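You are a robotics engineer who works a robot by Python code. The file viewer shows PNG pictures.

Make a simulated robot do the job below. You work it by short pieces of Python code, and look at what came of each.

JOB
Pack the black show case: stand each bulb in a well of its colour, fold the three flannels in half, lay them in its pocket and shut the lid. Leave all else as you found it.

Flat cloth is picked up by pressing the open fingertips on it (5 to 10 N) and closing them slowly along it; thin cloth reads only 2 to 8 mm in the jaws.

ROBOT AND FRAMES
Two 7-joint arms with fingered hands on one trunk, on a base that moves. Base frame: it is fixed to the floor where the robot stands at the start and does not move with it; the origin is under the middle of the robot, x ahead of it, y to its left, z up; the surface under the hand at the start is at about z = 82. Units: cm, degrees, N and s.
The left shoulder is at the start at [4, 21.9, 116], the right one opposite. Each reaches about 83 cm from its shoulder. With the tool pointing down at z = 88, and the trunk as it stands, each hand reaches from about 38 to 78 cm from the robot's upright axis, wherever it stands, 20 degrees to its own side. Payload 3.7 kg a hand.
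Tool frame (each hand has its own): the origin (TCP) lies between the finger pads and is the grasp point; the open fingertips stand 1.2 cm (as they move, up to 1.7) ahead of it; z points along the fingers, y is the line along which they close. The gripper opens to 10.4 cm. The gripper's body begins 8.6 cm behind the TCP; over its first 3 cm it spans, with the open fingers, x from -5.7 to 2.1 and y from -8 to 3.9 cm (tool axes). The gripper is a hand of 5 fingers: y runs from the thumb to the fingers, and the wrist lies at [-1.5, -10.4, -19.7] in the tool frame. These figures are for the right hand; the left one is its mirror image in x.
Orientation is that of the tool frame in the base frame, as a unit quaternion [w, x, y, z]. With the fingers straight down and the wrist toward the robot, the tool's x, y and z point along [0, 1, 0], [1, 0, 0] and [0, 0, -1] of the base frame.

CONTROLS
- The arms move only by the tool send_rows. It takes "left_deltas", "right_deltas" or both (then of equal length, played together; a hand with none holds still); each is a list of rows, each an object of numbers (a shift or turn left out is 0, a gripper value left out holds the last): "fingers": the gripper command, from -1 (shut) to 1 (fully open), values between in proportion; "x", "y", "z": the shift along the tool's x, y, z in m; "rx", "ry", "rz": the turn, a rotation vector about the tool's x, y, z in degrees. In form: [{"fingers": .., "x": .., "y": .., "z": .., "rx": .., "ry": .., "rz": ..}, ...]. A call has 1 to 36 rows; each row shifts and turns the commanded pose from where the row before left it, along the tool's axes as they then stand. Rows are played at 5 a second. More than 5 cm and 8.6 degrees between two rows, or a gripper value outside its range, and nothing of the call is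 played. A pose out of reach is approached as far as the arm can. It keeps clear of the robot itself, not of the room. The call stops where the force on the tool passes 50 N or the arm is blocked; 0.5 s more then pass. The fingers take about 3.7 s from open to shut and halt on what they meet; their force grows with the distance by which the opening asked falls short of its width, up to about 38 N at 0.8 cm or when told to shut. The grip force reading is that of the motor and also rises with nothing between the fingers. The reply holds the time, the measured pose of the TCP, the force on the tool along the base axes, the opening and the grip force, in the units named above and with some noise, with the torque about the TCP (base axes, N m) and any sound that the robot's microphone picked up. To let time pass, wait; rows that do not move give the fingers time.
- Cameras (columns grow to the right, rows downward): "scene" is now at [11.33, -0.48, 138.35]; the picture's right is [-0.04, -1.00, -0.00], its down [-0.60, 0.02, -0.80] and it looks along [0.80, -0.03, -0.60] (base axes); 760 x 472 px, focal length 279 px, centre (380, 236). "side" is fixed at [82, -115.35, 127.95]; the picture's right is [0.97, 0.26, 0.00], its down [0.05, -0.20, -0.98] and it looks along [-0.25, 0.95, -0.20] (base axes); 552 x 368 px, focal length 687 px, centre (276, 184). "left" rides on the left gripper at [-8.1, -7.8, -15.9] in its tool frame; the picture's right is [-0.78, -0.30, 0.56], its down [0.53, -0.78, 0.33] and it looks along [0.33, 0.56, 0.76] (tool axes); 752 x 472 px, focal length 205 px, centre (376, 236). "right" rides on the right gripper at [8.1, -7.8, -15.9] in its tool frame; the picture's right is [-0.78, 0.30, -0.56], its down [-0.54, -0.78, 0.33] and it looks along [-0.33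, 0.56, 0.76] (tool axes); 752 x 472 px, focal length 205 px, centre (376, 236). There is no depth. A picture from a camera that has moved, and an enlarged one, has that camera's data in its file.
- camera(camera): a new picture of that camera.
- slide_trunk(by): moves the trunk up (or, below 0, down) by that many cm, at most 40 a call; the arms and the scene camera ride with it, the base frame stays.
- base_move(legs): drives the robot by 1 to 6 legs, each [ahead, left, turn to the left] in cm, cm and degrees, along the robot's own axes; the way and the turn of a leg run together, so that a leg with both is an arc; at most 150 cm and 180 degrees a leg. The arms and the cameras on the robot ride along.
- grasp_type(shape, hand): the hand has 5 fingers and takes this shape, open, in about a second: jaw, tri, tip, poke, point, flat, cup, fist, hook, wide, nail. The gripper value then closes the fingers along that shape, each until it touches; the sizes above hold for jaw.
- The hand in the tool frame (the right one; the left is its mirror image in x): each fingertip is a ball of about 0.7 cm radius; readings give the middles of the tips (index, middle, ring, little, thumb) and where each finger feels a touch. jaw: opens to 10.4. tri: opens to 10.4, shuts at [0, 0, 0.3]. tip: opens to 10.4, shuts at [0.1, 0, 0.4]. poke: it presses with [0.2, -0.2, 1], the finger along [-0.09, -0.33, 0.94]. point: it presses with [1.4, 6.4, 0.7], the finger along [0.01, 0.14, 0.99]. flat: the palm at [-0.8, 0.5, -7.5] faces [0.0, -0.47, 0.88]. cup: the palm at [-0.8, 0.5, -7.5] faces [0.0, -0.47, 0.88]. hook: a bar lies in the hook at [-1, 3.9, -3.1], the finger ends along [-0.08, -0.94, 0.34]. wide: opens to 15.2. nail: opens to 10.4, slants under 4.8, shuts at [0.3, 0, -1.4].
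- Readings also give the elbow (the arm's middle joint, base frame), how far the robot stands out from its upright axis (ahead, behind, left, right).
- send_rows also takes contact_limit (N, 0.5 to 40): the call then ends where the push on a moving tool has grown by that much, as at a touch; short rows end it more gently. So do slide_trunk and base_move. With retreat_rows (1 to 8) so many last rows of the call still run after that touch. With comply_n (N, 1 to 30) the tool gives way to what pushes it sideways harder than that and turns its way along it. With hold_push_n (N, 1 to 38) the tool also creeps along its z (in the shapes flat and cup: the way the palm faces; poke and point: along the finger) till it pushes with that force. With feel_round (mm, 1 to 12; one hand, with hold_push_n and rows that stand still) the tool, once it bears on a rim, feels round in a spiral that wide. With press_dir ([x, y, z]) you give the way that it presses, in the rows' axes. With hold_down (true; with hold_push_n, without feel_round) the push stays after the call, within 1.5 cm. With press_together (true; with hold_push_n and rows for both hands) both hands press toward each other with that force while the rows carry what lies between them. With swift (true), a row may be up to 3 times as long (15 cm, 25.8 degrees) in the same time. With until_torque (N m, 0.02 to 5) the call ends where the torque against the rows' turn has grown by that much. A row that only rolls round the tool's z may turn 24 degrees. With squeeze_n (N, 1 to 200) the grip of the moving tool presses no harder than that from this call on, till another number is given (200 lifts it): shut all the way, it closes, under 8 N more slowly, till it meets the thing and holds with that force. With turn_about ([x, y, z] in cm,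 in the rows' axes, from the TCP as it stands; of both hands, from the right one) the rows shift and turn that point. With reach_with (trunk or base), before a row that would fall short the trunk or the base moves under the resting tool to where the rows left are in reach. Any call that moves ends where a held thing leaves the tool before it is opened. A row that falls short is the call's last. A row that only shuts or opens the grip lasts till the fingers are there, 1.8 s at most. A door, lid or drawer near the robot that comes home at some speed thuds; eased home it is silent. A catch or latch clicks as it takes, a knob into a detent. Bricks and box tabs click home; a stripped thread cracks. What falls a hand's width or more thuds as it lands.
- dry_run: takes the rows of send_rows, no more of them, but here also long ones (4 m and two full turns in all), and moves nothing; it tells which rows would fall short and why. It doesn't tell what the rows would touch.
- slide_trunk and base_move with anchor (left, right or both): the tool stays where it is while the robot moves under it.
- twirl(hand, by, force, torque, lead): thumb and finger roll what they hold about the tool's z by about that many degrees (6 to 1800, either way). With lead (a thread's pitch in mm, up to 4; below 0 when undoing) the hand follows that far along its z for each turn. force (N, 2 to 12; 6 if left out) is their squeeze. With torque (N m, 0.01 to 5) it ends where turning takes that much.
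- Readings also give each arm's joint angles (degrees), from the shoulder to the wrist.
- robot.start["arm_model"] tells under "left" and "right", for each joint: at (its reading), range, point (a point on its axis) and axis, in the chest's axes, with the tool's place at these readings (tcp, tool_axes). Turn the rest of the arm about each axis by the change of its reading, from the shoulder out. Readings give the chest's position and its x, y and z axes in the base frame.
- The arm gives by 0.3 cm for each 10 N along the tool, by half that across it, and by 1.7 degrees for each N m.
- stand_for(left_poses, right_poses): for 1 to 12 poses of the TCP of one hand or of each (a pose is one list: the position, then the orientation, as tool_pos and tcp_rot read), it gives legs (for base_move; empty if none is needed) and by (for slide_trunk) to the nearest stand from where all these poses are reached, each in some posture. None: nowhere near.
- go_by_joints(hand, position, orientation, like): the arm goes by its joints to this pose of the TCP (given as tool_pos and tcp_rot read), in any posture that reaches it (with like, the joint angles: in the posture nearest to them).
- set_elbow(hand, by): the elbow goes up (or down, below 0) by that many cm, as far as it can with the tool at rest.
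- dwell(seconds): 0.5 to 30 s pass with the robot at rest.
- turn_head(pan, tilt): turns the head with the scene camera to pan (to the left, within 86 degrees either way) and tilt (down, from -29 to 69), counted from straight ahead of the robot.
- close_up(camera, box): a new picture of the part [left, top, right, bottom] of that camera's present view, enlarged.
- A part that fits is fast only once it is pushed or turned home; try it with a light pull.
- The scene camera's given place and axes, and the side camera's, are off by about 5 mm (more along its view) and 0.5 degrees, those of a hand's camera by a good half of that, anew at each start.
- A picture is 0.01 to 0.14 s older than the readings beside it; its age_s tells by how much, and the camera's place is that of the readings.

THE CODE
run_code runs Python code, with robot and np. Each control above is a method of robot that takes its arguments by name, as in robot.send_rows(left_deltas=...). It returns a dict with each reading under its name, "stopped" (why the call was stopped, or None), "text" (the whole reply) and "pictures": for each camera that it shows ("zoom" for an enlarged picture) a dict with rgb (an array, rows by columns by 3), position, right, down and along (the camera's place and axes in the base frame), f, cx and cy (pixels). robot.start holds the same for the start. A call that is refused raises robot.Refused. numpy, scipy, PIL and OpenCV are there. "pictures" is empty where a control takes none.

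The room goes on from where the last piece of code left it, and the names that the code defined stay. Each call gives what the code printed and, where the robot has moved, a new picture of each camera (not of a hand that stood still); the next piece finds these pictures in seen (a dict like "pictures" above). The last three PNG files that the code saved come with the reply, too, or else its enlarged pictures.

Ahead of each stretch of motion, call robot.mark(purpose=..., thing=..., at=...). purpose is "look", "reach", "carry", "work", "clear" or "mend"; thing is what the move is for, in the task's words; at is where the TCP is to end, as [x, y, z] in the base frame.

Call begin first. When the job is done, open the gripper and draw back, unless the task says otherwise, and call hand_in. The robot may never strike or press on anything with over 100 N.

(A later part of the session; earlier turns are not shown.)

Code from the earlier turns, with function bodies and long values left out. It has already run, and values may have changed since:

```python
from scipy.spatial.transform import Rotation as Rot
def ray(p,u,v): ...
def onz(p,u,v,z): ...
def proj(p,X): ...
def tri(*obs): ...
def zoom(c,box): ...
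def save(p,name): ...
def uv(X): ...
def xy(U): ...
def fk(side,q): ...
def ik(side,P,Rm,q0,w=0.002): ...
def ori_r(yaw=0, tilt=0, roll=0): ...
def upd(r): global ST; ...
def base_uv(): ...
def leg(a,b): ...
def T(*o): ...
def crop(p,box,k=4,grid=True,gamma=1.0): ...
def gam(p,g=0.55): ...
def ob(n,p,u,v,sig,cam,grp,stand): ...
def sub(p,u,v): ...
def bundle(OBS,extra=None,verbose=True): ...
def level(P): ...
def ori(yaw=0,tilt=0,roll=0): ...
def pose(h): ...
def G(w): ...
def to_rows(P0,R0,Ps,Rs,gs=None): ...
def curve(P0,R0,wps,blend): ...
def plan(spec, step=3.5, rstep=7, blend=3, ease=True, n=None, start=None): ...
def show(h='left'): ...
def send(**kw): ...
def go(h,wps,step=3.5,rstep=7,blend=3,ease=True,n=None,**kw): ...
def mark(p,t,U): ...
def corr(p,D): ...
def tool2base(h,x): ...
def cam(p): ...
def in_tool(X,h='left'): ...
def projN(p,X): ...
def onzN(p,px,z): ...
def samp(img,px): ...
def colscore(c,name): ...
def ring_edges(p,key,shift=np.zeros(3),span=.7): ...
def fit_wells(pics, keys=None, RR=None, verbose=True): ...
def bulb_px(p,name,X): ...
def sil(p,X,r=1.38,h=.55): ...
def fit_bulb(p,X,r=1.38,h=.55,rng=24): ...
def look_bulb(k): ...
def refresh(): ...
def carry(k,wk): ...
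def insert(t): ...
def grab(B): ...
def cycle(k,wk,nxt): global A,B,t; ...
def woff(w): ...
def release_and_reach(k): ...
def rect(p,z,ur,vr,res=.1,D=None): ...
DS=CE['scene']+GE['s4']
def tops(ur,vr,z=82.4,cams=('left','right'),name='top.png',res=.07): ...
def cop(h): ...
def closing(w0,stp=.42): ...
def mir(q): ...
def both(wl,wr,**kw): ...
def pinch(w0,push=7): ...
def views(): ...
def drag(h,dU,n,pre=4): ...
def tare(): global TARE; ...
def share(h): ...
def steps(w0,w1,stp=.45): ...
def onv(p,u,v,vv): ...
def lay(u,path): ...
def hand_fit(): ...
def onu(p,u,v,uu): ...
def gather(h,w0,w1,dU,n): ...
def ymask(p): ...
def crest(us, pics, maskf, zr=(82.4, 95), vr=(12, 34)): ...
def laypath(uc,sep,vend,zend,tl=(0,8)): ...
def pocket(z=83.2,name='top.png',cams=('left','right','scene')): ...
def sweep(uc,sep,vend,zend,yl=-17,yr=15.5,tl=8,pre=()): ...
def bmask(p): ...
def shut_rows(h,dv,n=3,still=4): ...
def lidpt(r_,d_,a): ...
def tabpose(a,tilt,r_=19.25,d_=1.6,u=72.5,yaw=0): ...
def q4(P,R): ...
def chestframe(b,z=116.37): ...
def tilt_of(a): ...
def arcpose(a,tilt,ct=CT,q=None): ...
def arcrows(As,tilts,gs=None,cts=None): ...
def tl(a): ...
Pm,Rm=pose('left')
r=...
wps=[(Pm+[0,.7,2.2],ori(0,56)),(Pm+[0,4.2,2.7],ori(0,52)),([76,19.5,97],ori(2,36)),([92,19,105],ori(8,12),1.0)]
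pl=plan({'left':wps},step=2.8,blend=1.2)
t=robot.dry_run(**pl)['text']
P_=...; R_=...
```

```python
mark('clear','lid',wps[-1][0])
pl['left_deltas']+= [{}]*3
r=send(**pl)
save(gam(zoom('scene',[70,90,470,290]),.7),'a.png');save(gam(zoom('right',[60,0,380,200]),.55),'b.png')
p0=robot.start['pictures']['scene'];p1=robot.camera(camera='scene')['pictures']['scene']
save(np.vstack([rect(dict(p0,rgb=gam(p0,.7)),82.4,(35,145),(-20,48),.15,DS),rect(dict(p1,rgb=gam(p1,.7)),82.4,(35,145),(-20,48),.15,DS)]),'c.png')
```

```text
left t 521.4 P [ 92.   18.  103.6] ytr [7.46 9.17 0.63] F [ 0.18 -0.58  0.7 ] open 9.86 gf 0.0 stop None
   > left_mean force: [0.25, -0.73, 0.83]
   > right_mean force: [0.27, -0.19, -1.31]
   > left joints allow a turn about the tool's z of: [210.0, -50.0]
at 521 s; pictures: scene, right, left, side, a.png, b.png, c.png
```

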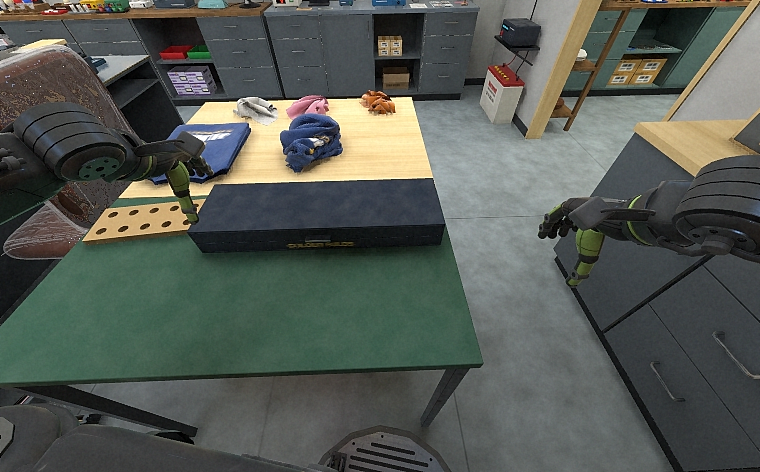

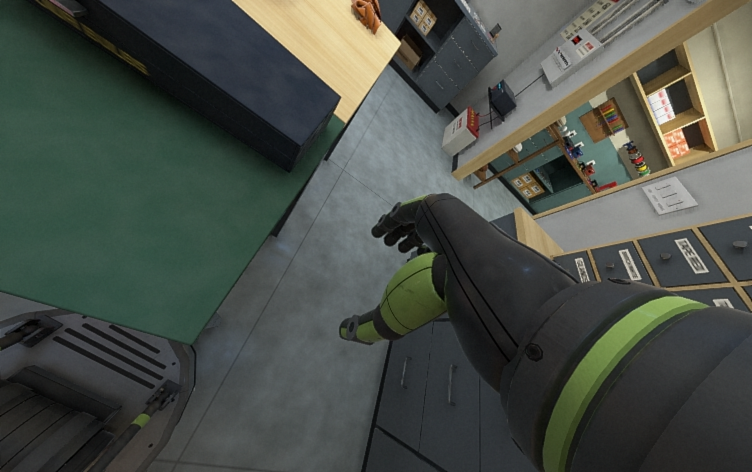

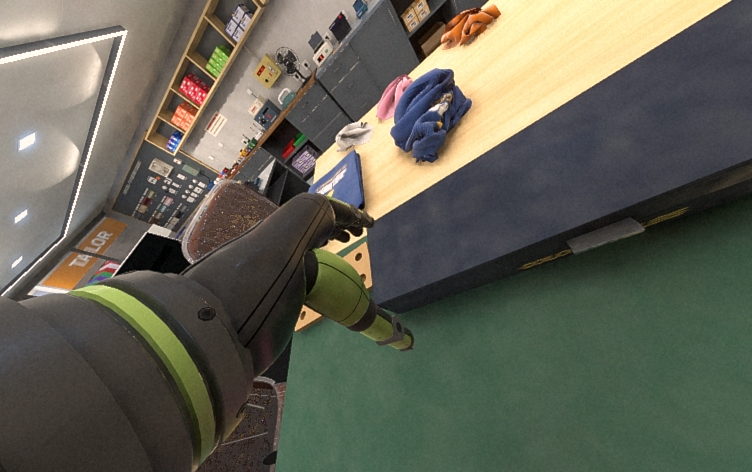

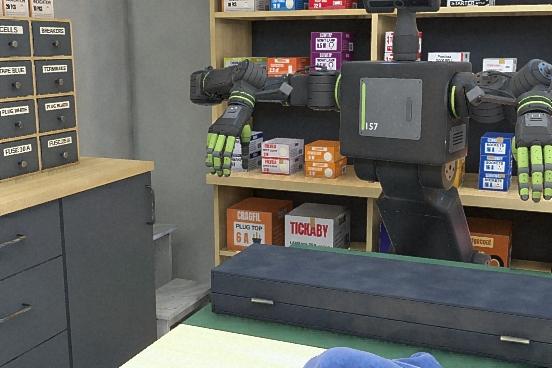

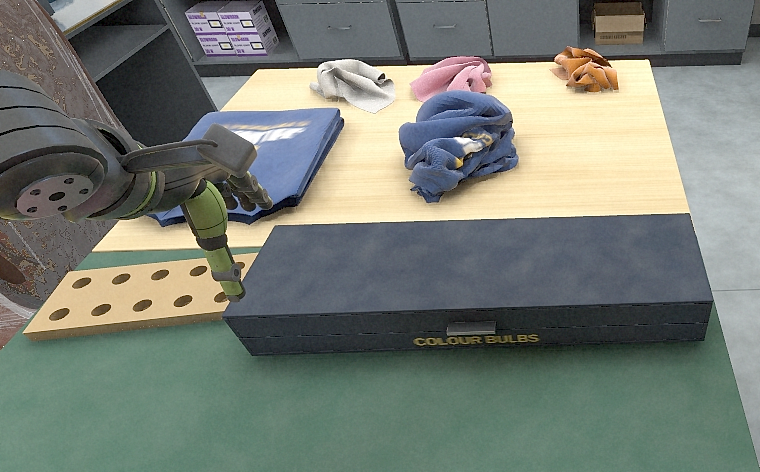

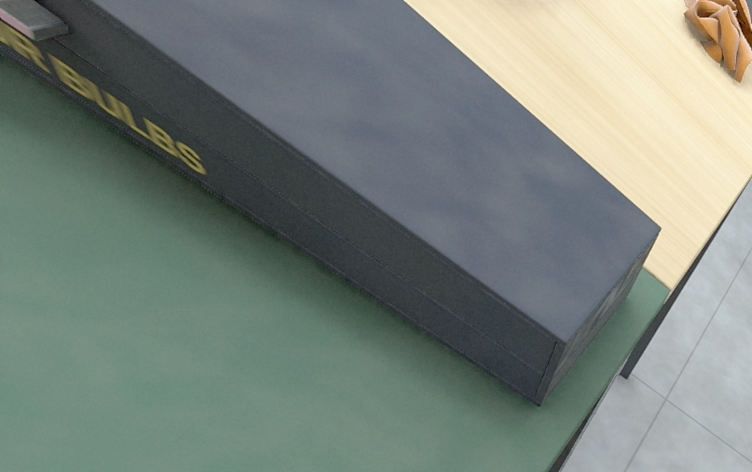

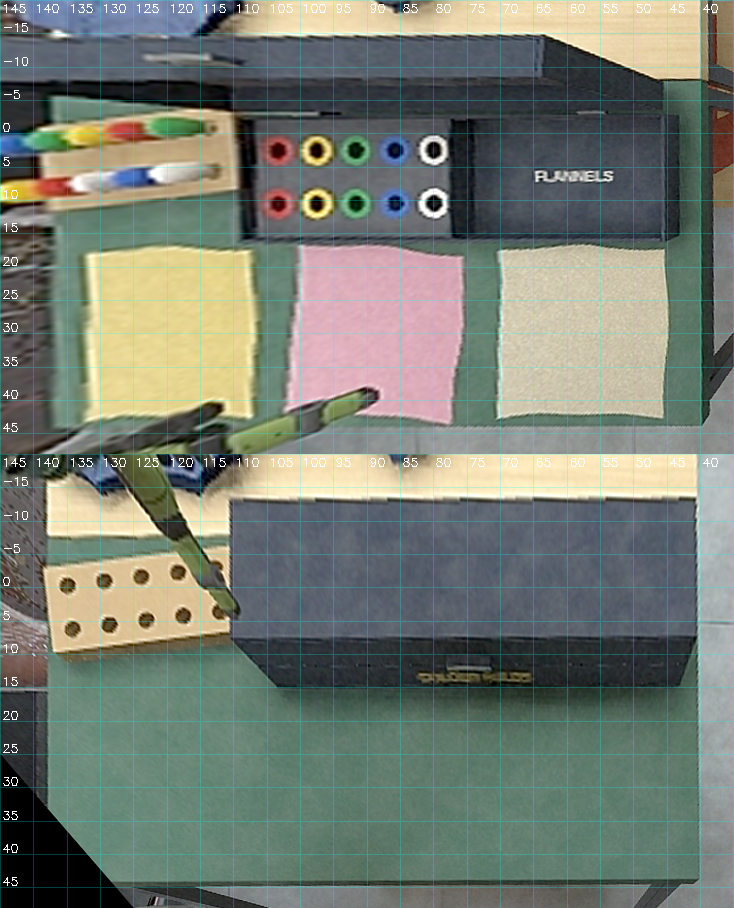

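Request:
hand_in()

```text
Handed in.
```

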